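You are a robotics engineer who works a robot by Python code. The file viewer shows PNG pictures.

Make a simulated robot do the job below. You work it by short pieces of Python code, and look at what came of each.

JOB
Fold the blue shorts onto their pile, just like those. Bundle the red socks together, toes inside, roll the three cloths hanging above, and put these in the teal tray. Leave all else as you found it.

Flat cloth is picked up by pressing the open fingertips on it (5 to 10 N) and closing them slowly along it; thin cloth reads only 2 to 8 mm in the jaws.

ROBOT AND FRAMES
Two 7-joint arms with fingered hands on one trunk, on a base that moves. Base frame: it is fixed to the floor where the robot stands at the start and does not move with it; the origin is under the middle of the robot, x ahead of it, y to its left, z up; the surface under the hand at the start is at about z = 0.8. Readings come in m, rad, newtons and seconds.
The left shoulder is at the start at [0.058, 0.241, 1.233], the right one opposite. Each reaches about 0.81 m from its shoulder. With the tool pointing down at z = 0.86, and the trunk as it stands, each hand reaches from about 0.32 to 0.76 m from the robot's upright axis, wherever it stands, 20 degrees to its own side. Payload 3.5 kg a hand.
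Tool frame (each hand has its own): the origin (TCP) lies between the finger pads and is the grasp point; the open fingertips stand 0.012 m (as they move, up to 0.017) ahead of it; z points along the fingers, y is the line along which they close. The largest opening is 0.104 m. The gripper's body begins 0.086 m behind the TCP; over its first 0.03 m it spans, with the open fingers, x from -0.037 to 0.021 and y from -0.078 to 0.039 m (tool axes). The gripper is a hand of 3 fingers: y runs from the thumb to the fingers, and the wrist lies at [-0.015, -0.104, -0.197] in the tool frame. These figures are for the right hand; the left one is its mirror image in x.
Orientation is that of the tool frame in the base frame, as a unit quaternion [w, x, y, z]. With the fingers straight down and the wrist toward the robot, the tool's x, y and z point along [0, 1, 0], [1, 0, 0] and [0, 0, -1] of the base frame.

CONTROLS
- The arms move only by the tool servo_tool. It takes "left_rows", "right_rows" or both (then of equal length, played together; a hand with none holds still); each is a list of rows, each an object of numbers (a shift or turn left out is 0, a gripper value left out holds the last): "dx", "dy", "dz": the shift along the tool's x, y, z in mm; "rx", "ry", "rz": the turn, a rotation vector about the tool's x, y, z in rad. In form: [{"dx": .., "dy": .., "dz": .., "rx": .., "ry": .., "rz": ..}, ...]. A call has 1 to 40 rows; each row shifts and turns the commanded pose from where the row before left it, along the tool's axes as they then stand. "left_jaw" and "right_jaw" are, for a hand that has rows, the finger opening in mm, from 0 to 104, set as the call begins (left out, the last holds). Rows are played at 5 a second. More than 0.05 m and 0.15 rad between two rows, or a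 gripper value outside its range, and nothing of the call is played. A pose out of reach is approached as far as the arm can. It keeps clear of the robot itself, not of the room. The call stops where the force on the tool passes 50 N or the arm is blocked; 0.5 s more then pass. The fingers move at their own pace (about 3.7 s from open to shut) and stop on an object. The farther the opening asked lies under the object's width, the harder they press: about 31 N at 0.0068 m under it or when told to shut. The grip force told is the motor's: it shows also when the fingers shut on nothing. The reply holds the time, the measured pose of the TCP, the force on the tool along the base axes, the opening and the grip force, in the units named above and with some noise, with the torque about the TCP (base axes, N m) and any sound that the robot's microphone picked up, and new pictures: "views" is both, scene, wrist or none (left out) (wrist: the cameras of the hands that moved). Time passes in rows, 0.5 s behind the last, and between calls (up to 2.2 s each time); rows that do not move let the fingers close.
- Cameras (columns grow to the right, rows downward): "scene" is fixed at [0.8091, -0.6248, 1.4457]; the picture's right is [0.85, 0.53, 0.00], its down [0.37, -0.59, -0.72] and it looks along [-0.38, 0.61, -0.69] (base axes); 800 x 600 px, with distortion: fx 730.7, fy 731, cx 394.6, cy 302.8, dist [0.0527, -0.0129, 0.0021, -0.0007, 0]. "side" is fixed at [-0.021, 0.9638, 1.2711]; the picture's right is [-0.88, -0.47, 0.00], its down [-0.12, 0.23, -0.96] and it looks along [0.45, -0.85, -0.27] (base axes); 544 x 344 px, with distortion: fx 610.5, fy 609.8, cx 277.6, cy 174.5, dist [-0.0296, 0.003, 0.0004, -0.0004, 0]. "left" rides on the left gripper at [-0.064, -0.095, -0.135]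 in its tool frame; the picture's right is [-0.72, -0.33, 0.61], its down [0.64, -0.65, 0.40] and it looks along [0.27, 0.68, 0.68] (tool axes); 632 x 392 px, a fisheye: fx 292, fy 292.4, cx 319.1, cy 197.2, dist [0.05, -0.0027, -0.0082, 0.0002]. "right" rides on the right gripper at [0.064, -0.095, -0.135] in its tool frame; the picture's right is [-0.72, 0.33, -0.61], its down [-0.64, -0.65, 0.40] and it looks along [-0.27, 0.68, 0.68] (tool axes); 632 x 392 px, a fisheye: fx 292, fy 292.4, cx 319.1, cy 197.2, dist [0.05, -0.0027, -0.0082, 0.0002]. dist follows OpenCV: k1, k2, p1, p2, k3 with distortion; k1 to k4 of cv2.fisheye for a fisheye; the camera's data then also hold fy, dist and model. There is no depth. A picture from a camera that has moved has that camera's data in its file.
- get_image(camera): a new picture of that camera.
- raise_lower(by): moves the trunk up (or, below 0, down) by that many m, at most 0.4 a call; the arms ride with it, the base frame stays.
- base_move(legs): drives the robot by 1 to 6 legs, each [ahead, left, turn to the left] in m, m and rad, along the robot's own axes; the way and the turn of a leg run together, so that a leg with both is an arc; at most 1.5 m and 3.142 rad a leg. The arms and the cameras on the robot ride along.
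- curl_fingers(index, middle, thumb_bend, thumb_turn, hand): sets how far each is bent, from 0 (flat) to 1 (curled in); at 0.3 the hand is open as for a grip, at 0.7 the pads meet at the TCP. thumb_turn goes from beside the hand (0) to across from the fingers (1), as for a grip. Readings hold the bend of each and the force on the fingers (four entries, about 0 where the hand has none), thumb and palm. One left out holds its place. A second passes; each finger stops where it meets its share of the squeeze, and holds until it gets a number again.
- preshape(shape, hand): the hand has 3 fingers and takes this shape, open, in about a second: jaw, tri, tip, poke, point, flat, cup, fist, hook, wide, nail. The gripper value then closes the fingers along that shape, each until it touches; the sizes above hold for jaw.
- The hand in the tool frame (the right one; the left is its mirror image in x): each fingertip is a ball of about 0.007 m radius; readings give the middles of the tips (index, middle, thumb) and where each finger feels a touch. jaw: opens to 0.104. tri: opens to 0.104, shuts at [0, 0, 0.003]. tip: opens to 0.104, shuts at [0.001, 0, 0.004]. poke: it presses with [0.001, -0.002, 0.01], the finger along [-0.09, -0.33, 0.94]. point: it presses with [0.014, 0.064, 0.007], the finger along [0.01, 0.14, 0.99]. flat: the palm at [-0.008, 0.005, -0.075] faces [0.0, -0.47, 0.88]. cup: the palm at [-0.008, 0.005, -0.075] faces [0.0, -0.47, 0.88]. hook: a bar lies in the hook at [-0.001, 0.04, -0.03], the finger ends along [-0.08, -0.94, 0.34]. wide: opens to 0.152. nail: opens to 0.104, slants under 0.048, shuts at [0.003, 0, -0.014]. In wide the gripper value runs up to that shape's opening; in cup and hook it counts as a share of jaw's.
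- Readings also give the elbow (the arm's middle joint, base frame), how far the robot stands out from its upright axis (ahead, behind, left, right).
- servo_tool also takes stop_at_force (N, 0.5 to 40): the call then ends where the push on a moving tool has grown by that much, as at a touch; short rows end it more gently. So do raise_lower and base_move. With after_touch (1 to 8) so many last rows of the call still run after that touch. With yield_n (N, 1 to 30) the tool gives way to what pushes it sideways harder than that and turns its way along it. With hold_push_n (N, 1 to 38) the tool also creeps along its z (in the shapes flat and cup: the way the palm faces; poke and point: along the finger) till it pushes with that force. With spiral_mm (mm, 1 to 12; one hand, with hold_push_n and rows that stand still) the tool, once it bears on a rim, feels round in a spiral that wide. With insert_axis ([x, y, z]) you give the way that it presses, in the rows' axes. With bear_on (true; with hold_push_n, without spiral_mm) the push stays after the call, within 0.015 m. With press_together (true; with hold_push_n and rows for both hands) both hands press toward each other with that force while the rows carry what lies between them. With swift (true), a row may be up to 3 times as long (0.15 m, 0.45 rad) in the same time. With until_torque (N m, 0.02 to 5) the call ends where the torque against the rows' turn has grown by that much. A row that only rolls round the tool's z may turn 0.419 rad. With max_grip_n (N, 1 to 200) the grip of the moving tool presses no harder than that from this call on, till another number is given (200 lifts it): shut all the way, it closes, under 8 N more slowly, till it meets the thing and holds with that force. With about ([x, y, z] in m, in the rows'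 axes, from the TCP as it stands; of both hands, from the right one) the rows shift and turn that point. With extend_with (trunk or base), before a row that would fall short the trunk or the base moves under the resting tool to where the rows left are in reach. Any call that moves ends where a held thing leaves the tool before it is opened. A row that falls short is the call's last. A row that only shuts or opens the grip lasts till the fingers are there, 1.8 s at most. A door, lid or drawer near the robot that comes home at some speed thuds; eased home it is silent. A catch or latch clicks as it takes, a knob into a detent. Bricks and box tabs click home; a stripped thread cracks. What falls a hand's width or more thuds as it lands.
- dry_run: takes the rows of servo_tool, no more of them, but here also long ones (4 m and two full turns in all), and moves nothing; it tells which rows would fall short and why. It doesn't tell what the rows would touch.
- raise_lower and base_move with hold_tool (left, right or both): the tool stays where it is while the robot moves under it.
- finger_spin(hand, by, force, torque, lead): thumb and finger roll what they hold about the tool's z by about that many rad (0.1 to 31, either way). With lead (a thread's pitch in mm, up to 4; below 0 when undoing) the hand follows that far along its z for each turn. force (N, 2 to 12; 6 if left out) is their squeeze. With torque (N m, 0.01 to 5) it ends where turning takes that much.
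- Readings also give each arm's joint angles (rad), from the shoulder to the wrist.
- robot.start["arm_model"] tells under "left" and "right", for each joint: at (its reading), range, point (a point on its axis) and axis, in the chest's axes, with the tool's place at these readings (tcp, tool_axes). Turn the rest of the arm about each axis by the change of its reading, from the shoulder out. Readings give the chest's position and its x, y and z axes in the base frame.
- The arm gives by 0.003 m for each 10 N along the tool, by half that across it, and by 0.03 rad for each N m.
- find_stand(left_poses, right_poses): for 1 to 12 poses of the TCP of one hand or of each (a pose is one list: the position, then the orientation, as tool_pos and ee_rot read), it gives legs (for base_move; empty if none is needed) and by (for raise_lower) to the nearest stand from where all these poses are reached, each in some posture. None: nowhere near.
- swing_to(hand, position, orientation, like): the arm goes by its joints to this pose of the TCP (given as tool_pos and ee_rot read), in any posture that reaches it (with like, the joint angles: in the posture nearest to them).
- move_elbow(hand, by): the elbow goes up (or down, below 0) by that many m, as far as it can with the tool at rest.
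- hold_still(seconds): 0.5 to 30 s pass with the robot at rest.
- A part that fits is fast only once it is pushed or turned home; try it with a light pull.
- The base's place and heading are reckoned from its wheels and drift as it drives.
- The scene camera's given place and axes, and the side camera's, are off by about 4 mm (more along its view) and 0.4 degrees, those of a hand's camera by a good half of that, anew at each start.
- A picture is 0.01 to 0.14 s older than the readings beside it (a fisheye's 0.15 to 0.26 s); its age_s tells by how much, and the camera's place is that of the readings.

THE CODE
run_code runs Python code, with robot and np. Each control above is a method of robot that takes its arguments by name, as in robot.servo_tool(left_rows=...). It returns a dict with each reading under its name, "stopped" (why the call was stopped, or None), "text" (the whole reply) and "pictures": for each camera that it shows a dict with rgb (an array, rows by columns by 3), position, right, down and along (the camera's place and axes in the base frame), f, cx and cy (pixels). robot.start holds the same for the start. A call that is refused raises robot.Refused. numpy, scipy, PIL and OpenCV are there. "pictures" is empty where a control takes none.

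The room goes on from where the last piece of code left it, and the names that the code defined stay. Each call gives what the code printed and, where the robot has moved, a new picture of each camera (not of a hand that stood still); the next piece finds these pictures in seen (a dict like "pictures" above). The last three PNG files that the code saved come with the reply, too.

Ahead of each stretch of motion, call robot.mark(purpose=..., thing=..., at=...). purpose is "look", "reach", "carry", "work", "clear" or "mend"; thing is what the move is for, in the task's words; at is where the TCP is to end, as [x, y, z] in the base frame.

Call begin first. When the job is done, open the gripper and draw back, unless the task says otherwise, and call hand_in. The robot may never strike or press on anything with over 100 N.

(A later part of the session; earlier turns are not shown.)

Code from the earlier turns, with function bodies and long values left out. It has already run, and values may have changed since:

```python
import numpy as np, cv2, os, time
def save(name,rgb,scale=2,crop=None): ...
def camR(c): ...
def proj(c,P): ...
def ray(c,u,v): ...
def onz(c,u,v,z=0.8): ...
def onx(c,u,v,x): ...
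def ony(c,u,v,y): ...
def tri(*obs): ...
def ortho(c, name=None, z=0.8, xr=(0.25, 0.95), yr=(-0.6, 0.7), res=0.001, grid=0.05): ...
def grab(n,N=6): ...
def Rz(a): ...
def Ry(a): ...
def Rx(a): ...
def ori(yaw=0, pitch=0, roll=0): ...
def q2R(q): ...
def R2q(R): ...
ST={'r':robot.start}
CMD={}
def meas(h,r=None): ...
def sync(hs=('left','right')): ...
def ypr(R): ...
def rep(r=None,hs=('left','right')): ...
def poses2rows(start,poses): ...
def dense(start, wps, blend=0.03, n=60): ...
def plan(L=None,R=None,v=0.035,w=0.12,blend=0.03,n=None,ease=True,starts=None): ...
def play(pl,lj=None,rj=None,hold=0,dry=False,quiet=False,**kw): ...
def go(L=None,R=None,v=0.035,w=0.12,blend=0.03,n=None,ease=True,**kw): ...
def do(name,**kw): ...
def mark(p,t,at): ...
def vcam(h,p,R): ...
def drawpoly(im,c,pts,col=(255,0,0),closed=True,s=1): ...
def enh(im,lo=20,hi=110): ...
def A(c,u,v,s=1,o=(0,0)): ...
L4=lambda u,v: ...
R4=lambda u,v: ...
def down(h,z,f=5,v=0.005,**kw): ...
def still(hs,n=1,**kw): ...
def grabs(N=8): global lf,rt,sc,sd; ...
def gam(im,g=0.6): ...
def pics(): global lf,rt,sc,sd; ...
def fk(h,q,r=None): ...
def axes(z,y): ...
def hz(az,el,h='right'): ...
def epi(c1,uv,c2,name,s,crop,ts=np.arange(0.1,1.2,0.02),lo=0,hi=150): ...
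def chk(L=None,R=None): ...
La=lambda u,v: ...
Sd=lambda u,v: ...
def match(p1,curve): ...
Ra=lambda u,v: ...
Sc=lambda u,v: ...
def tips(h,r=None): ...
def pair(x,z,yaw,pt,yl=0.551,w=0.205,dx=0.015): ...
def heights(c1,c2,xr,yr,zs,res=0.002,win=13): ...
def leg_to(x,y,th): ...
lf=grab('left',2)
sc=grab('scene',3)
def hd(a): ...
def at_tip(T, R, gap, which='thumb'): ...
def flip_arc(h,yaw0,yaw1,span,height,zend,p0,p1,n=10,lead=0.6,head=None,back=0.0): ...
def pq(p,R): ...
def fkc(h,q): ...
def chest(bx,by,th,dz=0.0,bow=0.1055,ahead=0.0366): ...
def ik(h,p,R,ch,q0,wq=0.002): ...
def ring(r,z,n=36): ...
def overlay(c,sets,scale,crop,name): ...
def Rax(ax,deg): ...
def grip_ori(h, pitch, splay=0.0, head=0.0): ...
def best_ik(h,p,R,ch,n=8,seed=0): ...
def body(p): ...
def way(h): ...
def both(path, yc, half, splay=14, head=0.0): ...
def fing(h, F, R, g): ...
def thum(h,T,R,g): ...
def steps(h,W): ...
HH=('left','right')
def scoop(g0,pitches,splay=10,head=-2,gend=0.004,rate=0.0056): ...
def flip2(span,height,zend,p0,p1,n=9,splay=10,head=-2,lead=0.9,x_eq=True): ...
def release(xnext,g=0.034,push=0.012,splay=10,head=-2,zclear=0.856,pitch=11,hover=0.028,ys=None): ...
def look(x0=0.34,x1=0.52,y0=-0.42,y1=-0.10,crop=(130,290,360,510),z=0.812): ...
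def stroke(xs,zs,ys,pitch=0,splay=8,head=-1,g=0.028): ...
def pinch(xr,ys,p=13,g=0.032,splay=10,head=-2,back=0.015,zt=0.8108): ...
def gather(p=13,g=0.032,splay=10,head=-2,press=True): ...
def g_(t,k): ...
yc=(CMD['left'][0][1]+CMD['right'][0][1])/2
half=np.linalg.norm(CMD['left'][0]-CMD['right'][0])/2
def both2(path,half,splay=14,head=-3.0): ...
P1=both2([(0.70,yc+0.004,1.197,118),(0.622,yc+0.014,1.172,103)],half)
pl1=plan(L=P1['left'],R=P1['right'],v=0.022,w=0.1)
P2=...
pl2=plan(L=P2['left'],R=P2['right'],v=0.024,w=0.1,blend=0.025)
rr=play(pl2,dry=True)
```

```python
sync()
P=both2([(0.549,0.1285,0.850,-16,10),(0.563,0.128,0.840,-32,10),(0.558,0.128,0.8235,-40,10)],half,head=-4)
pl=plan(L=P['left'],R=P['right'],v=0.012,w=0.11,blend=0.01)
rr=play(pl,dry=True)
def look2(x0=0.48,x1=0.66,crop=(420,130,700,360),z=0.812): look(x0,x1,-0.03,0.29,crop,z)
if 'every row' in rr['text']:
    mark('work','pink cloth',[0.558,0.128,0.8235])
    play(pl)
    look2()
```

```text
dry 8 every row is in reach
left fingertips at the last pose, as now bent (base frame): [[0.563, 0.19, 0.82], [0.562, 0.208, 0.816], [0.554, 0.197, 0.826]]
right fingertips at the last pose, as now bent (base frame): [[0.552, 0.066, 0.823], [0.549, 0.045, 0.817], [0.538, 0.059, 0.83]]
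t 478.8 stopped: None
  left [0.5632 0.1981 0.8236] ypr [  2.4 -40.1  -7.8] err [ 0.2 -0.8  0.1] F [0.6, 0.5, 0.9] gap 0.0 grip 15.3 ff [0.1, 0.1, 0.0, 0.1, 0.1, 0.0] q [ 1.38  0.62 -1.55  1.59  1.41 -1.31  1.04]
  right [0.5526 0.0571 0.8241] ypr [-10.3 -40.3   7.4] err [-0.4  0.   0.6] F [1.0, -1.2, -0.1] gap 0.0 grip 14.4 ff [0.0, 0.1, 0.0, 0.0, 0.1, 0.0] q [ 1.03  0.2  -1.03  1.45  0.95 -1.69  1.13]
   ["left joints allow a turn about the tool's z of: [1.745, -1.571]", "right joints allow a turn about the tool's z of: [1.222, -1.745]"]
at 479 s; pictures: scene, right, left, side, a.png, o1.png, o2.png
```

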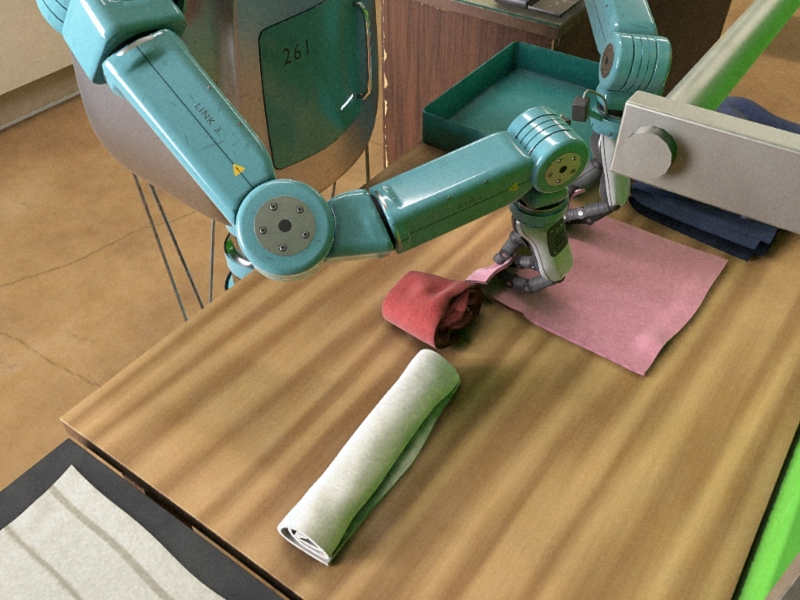

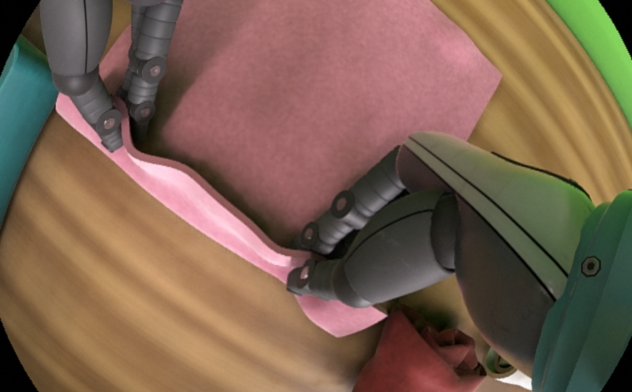

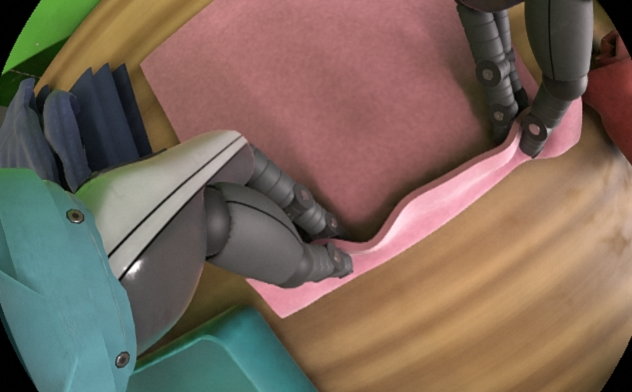

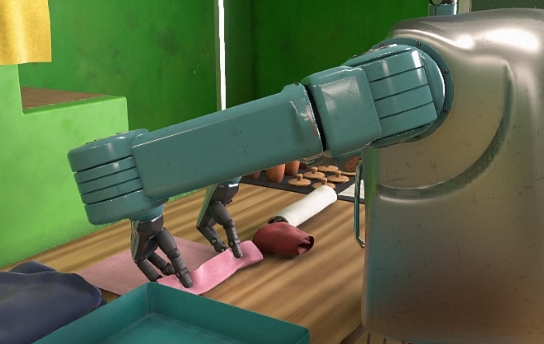

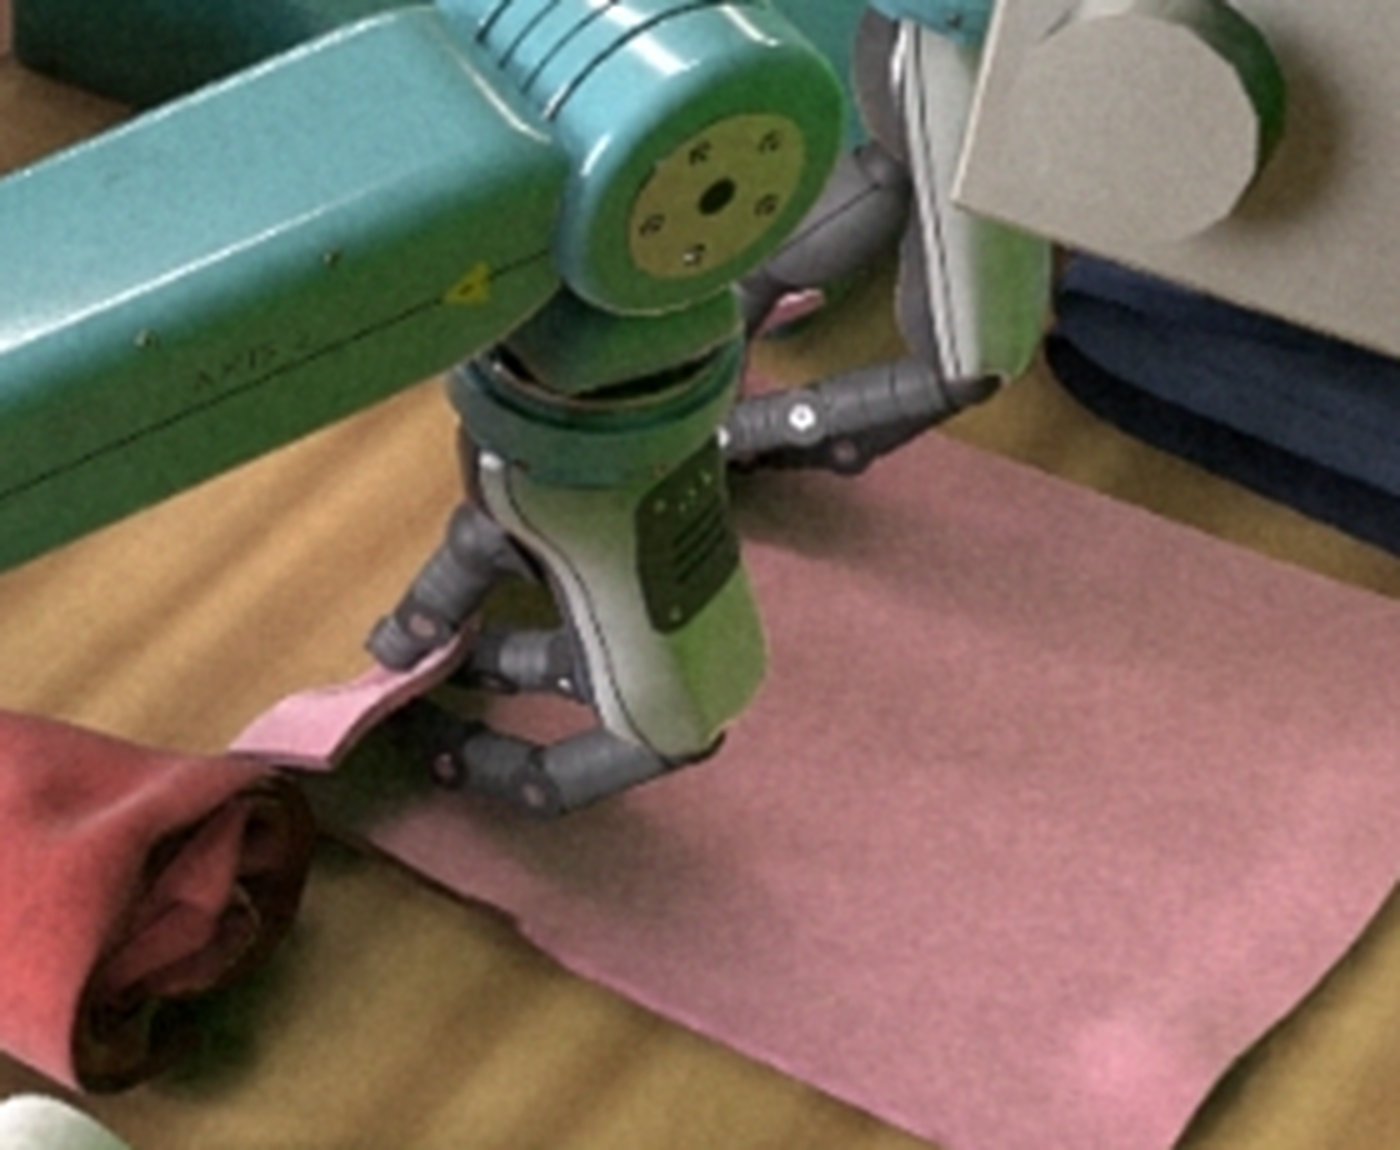

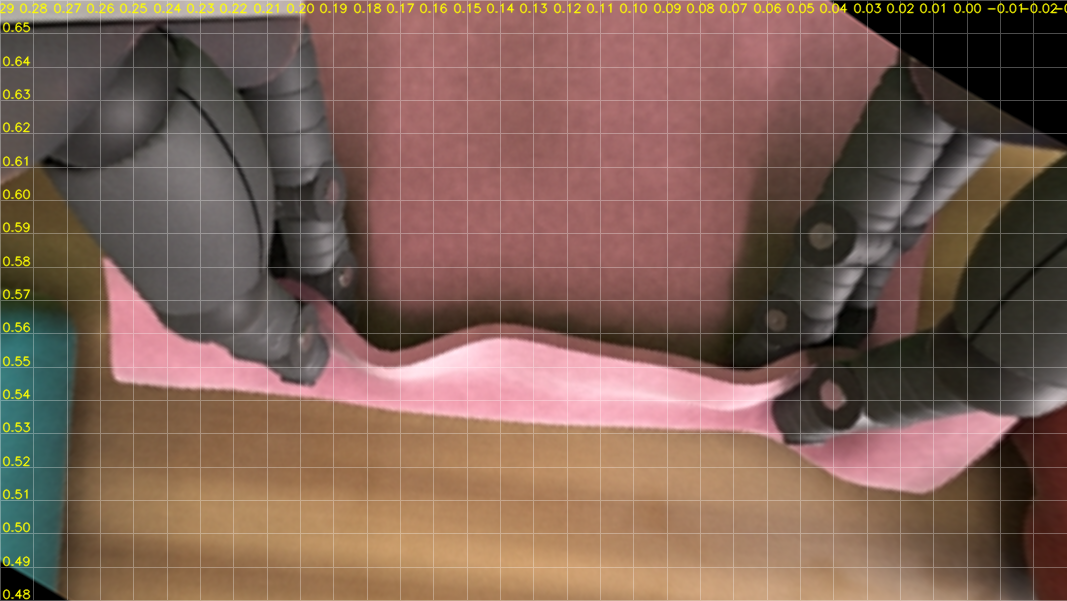

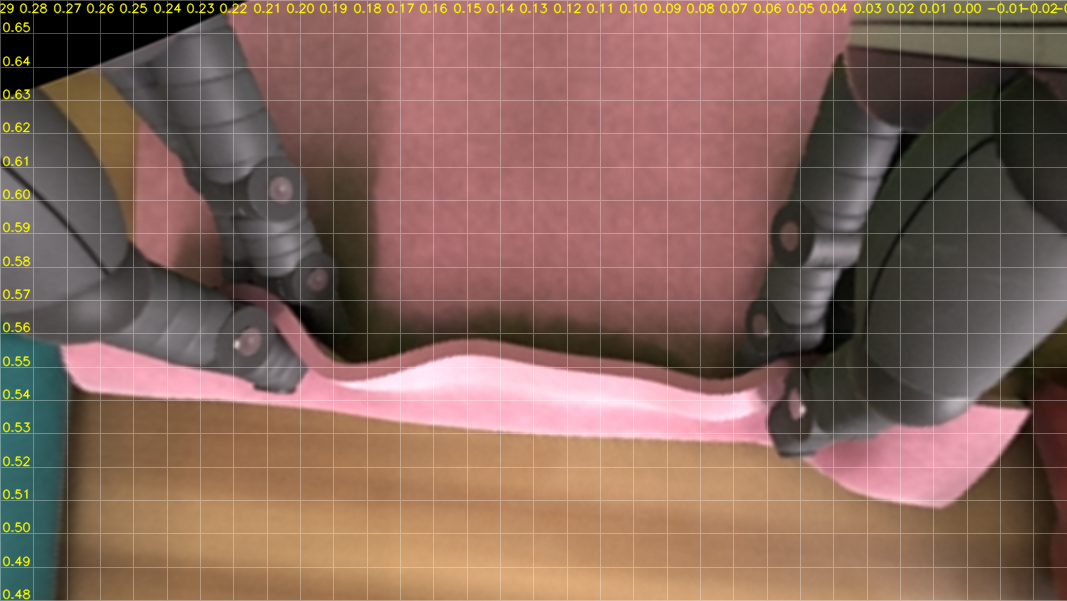

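```python
sync()
xn={'left':0.532,'right':0.520}; ys={'left':0.197,'right':0.052}
Wl=release(xn,g=0.030,push=0.016,zclear=0.854,hover=0.028,ys=ys,head=-4)
Wr=release(xn,g=0.030,push=0.021,zclear=0.854,hover=0.028,ys=ys,head=-4)
W={'left':Wl['left'],'right':Wr['right']}
print([np.round(np.max(steps(h,W[h]),axis=0),3) for h in HH])
rr=play(W,dry=True)
if 'every row' in rr['text']:
    play(W,lj=30,rj=30)
    look2()
```

```text
[array([17.6  ,  0.105]), array([14.6  ,  0.105])]
dry 13 every row is in reach
left fingertips at the last pose, as now bent (base frame): [[0.557, 0.187, 0.843], [0.559, 0.205, 0.839], [0.546, 0.195, 0.839]]
right fingertips at the last pose, as now bent (base frame): [[0.542, 0.059, 0.843], [0.544, 0.037, 0.838], [0.529, 0.051, 0.837]]
t 482.3 stopped: None
  left [0.5536 0.1961 0.8441] ypr [ -5.8  11.2 -10. ] err [-0.4  0.1 -0.7] F [0.7, 0.3, 0.0] gap 0.0314 grip 0.0 ff [0.1, 0.0, 0.1, 0.0, 0.0, 0.1] q [ 1.18  0.87 -1.67  2.3   0.11 -1.26  1.7 ]
  right [0.5421 0.0502 0.8449] ypr [-2.3 10.8 10.1] err [0.2 0.3 0.1] F [-0.4, 0.1, 0.5] gap 0.03 grip 0.1 ff [0.1, 0.0, 0.0, 0.0, 0.1, 0.0] q [ 0.86  0.42 -1.35  2.14 -0.02 -1.6   1.5 ]
   ["left joints allow a turn about the tool's z of: [1.396, -1.396]", "right joints allow a turn about the tool's z of: [0.873, -1.745]"]
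at 482 s; pictures: scene, right, left, side, a.png, o1.png, o2.png
```

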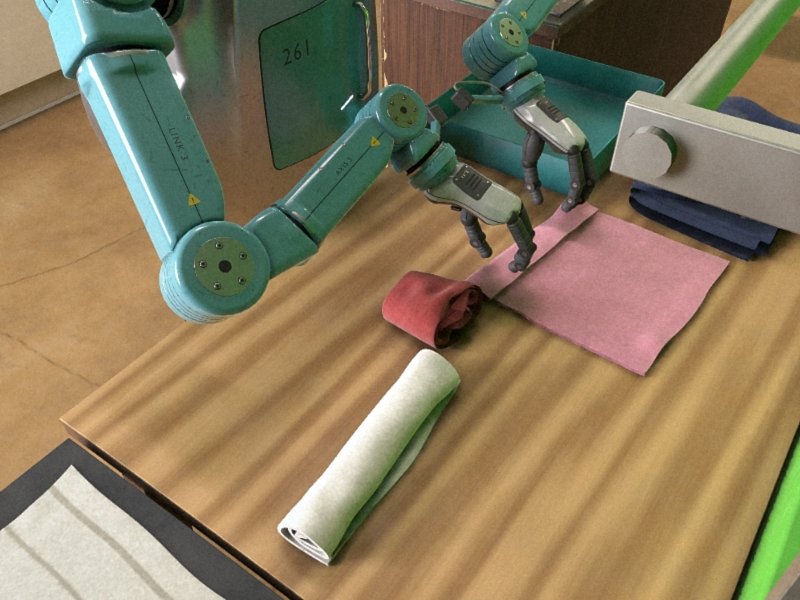

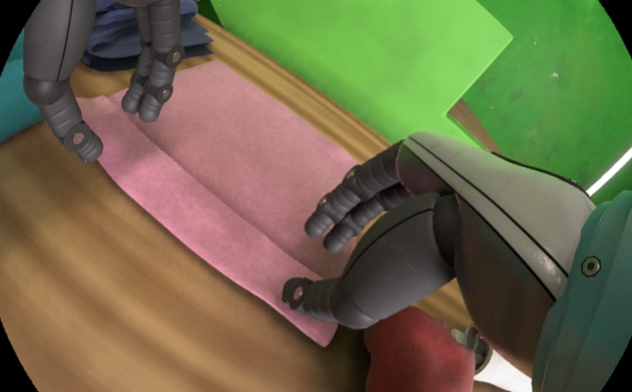

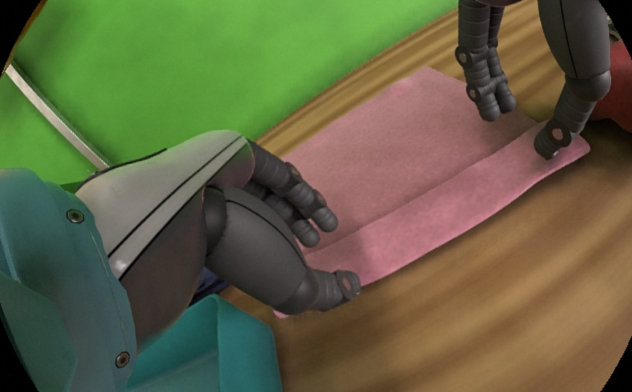

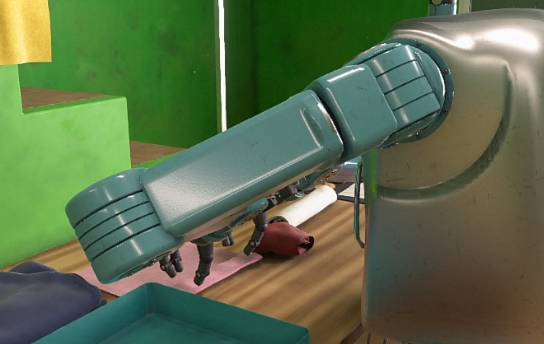

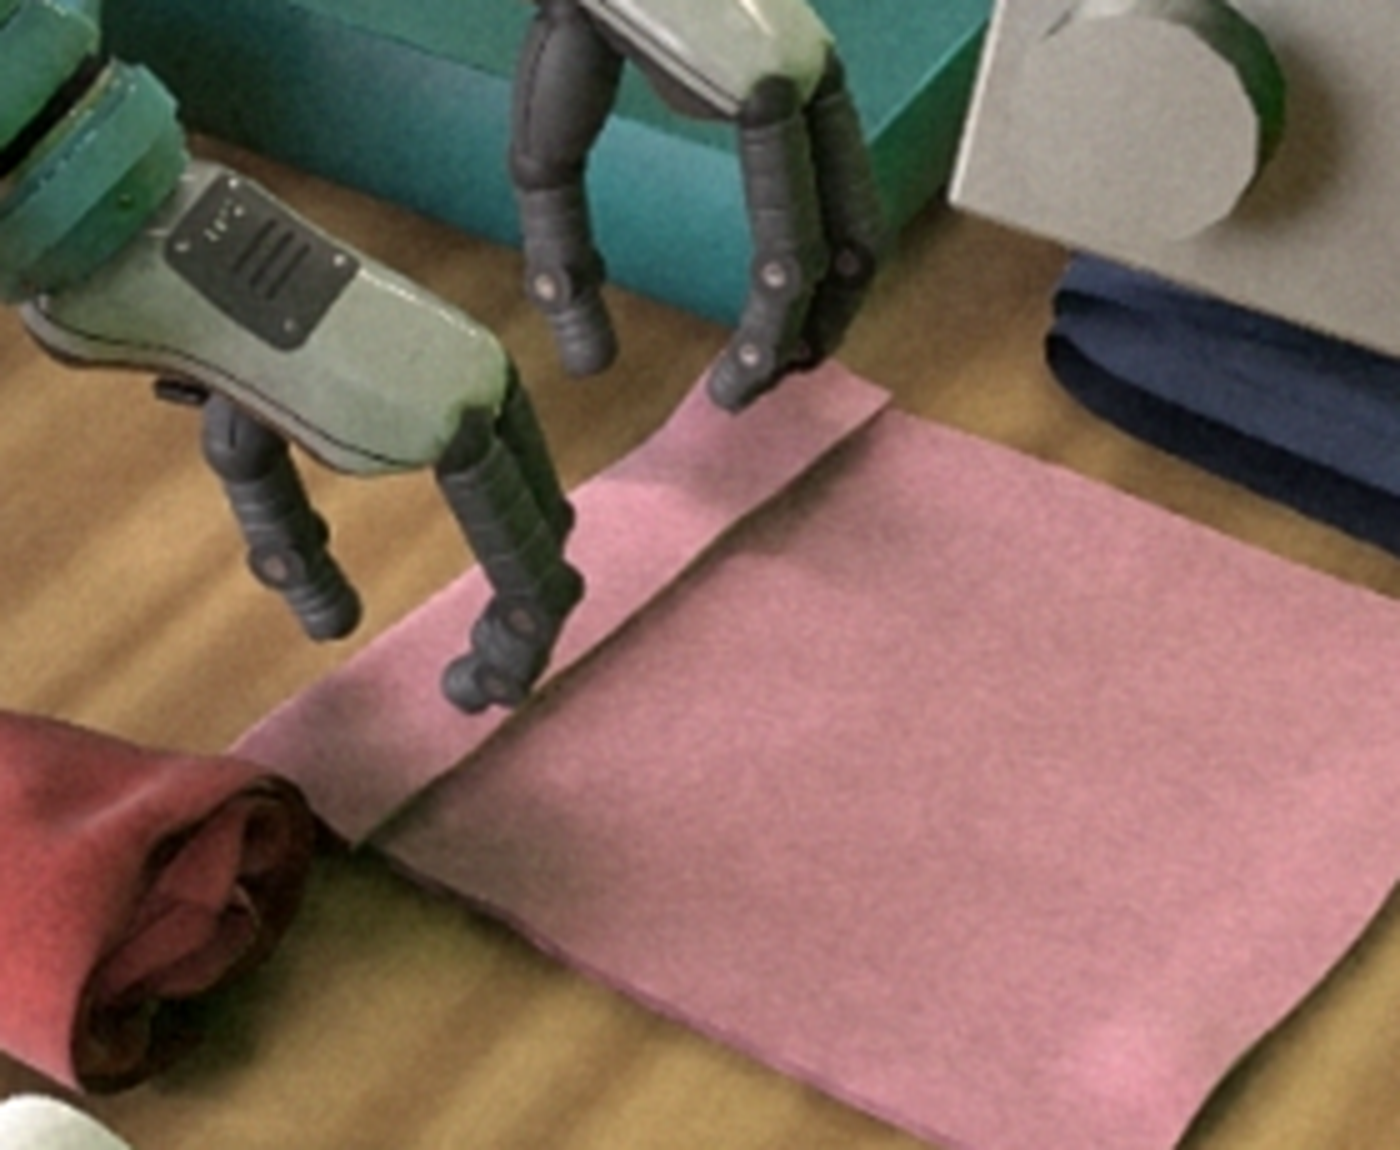

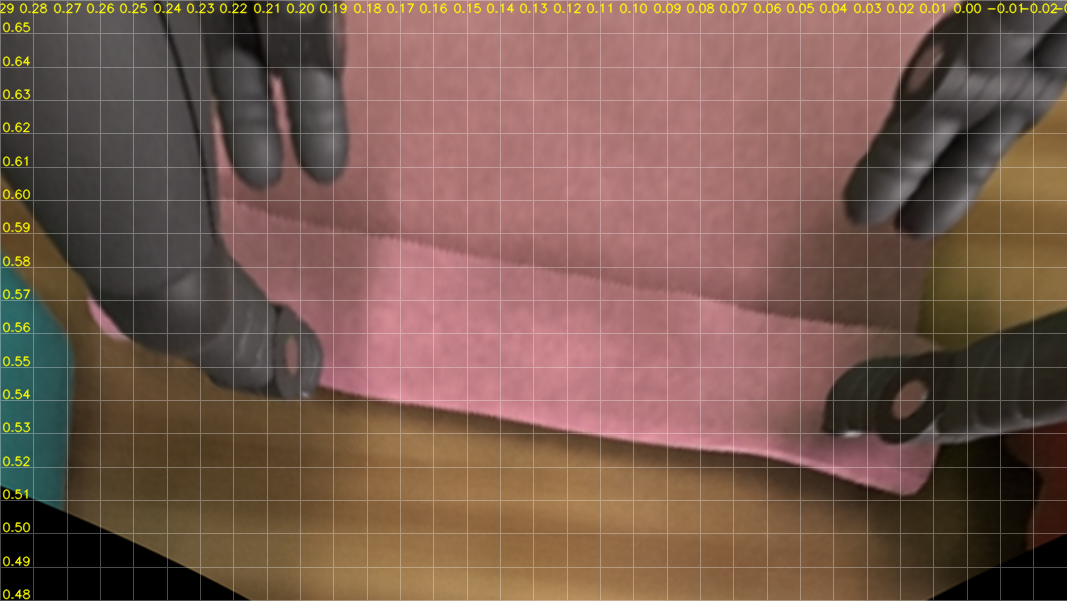

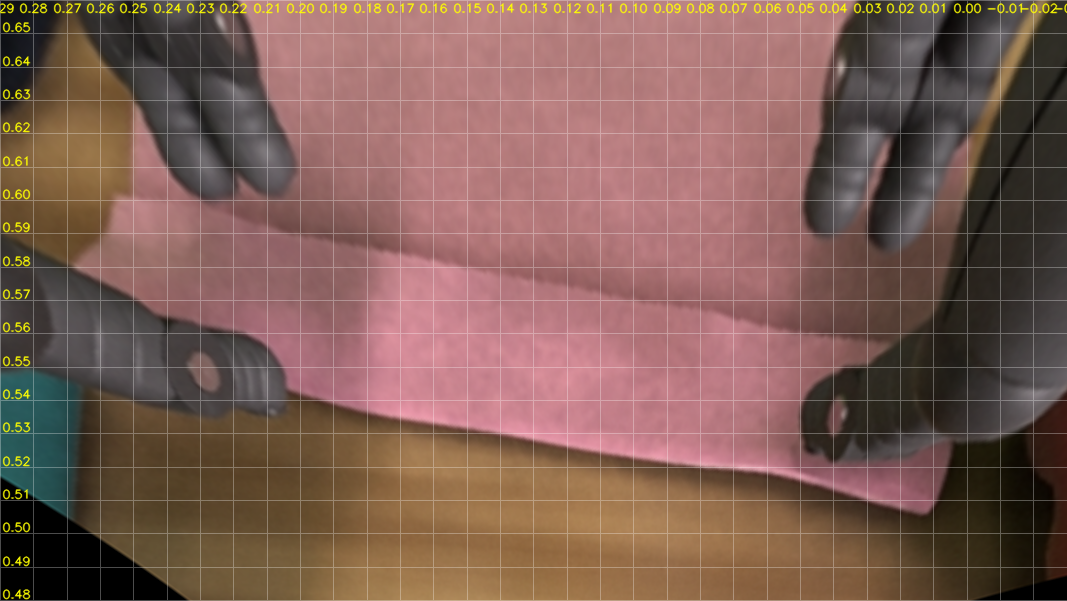

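```python
mark('reach','pink cloth',[0.54,0.124,0.817])
pinch({'left':0.543,'right':0.519},{'left':0.196,'right':0.054},p=9,g=0.030,head=-5,zt=0.8103)
mark('work','pink cloth',[0.605,0.12,0.83])
gather(p=9,g=0.030,head=-5)
look2()
```

```text
dry 5 every row is in reach
left fingertips at the last pose, as now bent (base frame): [[0.572, 0.186, 0.818], [0.574, 0.203, 0.815], [0.527, 0.196, 0.811]]
right fingertips at the last pose, as now bent (base frame): [[0.549, 0.055, 0.817], [0.548, 0.039, 0.814], [0.504, 0.053, 0.81]]
t 483.7 stopped: None
  left [0.5507 0.1954 0.8176] ypr [-6.6  9.2 -9.6] err [0.5 0.8 0.8] F [0.3, -0.2, 0.5] gap 0.0314 grip 0.1 ff [0.0, 0.0, 0.1, 0.0, 0.1, 0.0] q [ 1.17  0.86 -1.71  2.24  0.1  -1.2   1.71]
  right [0.5263 0.0513 0.817 ] ypr [-3.   9.5  9.9] err [ 0.2 -0.2  0.2] F [-0.5, 0.0, 1.6] gap 0.03 grip 0.1 ff [0.1, 0.0, 0.1, 0.0, 0.1, 0.1] q [ 0.82  0.42 -1.4   2.12 -0.06 -1.58  1.54]
   ["left joints allow a turn about the tool's z of: [5.934, -1.571]", "right joints allow a turn about the tool's z of: [0.873, -1.745]"]
t 486.3 stopped: None
  left [0.5651 0.1928 0.8189] ypr [ -3.7  -8.4 -10. ] err [ 0.2 -1.4 -2.1] F [1.3, -0.1, 2.7] gap 0.0 grip 15.1 ff [0.0, 0.1, 0.0, 0.0, 0.0, 0.1] q [ 1.32  0.79 -1.64  2.06  0.67 -1.13  1.48]
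  right [0.5407 0.0505 0.8199] ypr [-6.4 -8.1  9.6] err [ 0.3  0.3 -1.1] F [1.4, -0.5, 3.8] gap 0.0 grip 15.2 ff [0.0, 0.0, 0.0, 0.1, 0.0, 0.1] q [ 0.89  0.37 -1.21  1.98  0.37 -1.6   1.41]
   ["left joints allow a turn about the tool's z of: [0.698, -1.92]", "right joints allow a turn about the tool's z of: [1.745, -4.014]"]
left [[0.5661, 0.1865, 0.8162], [0.5653, 0.2028, 0.8138], [0.5586, 0.1938, 0.8156]] 0.0071
right [[0.5428, 0.057, 0.8166], [0.5448, 0.0397, 0.8132], [0.5276, 0.0524, 0.8183]] 0.0171
at 486 s; pictures: scene, right, left, side, a.png, o1.png, o2.png
```

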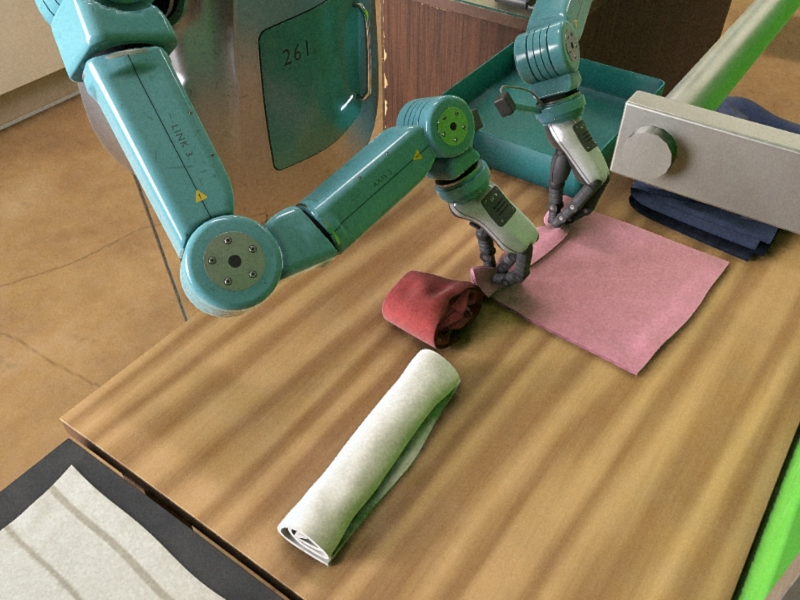

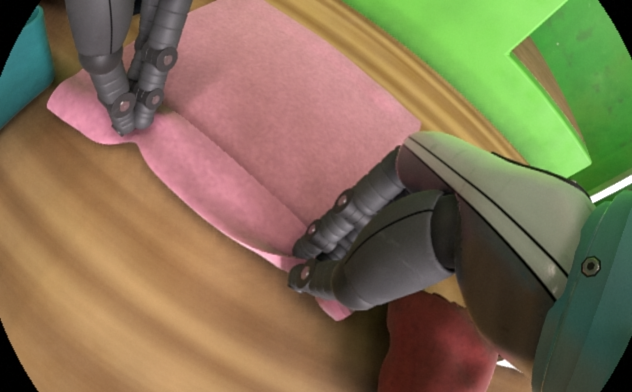

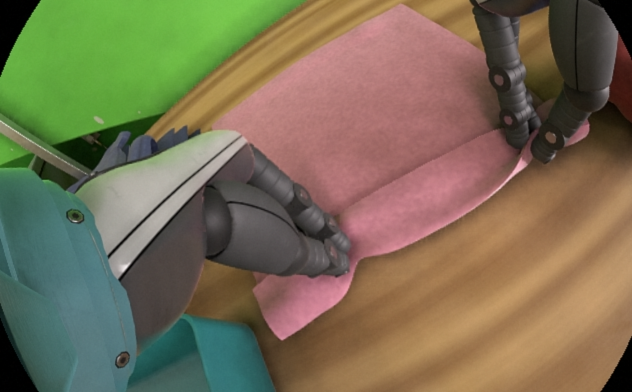

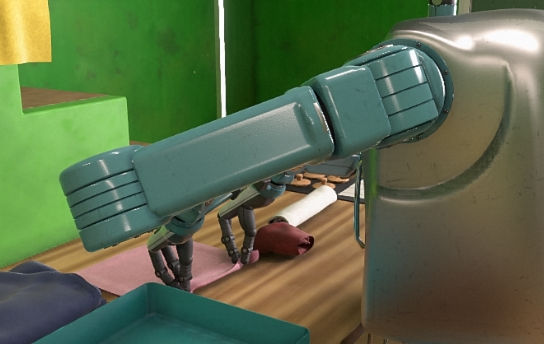

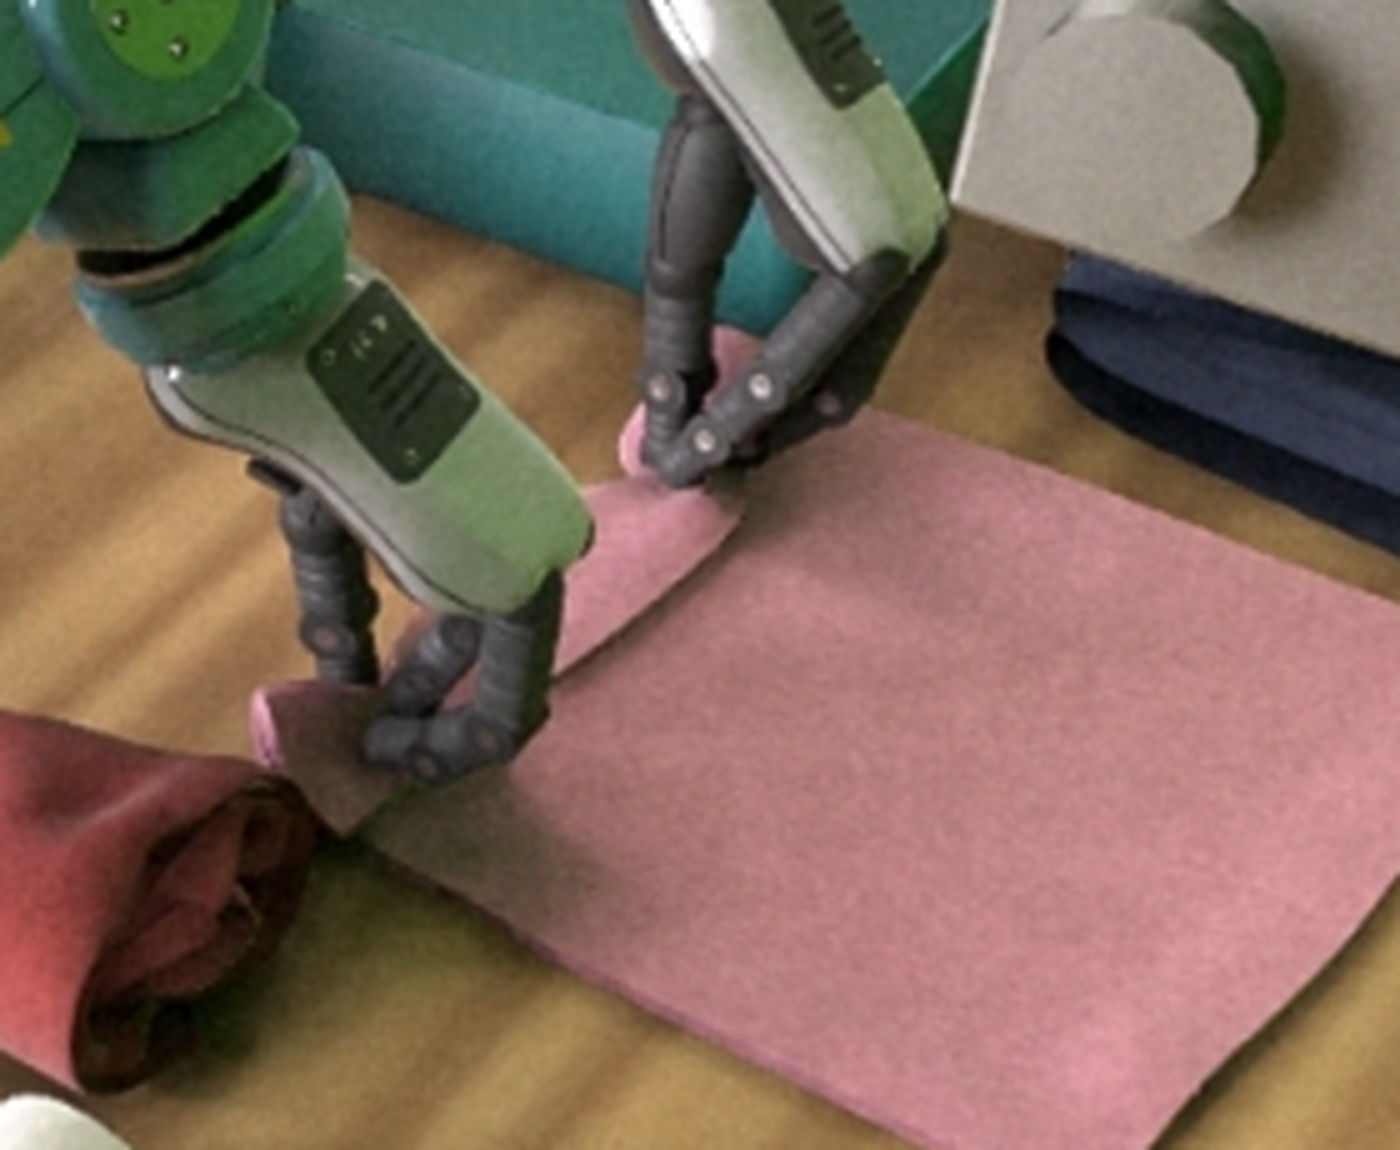

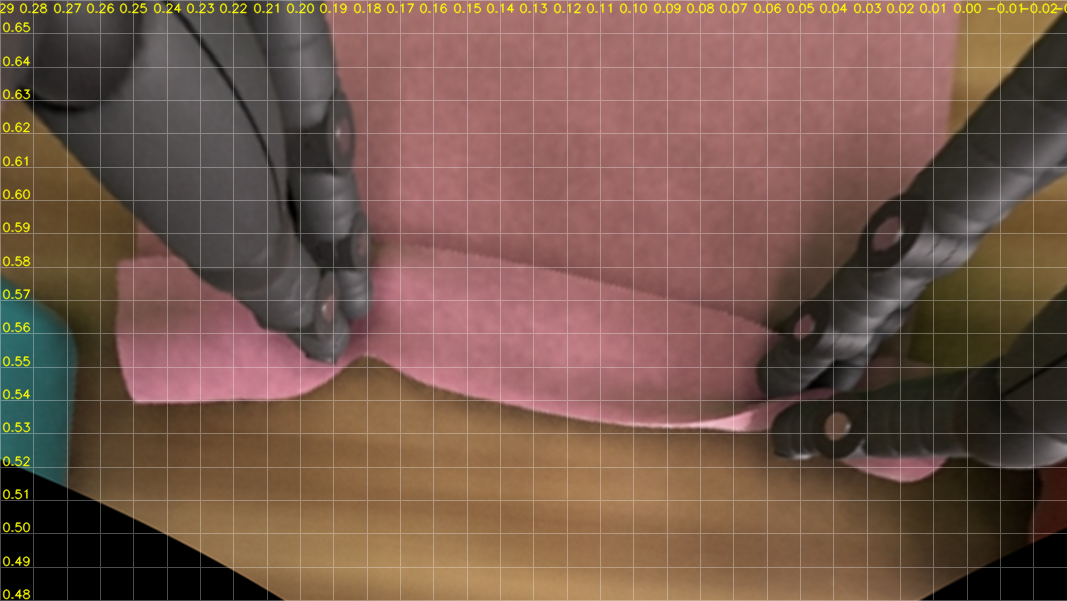

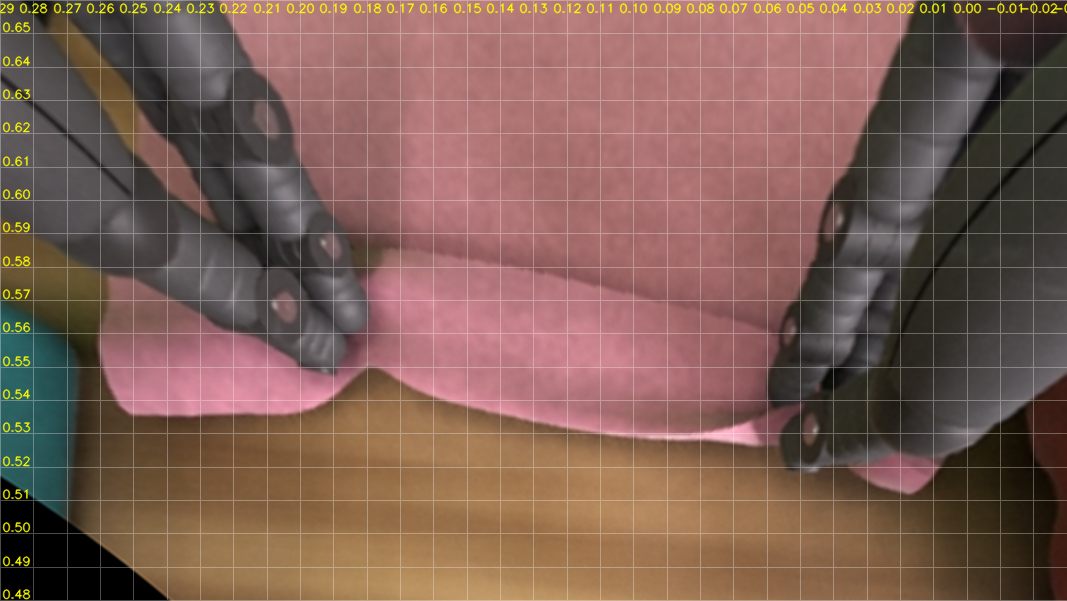

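```python
sync(('left',))
h='left'; g=0.030
p0,R_=CMD[h]
wp=[(p0+np.array([-0.002,0.001,0.017]),grip_ori(h,-3,10,-5)),thum(h,[0.522,0.202,0.836],grip_ori(h,11,10,-5),g),thum(h,[0.521,0.203,0.829],grip_ori(h,11.5,10,-5),g)]
pl=plan(L=wp,v=0.007,w=0.06,blend=0.006,n=9)
pl2=plan(L=[thum(h,[0.521,0.203,0.8088],grip_ori(h,11.5,10,-5),g)],v=0.009,starts={'left':pl['left'][-1]},n=3)
full={'left':pl['left']+pl2['left']}
rr=play(full,dry=True)
if 'every row' in rr['text']:
    mark('mend','pink cloth',full['left'][-1][0])
    play(full,lj=30)
    print(tips('left'))
    look2()
```

```text
dry 12 every row is in reach
left fingertips at the last pose, as now bent (base frame): [[0.545, 0.196, 0.812], [0.544, 0.212, 0.809], [0.539, 0.202, 0.81]]
t 489.2 stopped: None
  left [0.5427 0.2015 0.8168] ypr [-6.9 11.8 -9.6] err [-0.2 -0.1  0.5] F [0.4, 0.2, 4.1] gap 0.0289 grip 0.2 ff [0.0, 0.1, 0.0, 0.0, 4.0, 0.0] q [ 1.12  0.88 -1.71  2.27 -0.   -1.21  1.73]
   ["left joints allow a turn about the tool's z of: [4.712, -1.222]"]
[[0.5646 0.1925 0.8184]
 [0.5661 0.2095 0.8158]
 [0.5219 0.2025 0.8098]]
at 489 s; pictures: scene, left, side, a.png, o1.png, o2.png
```

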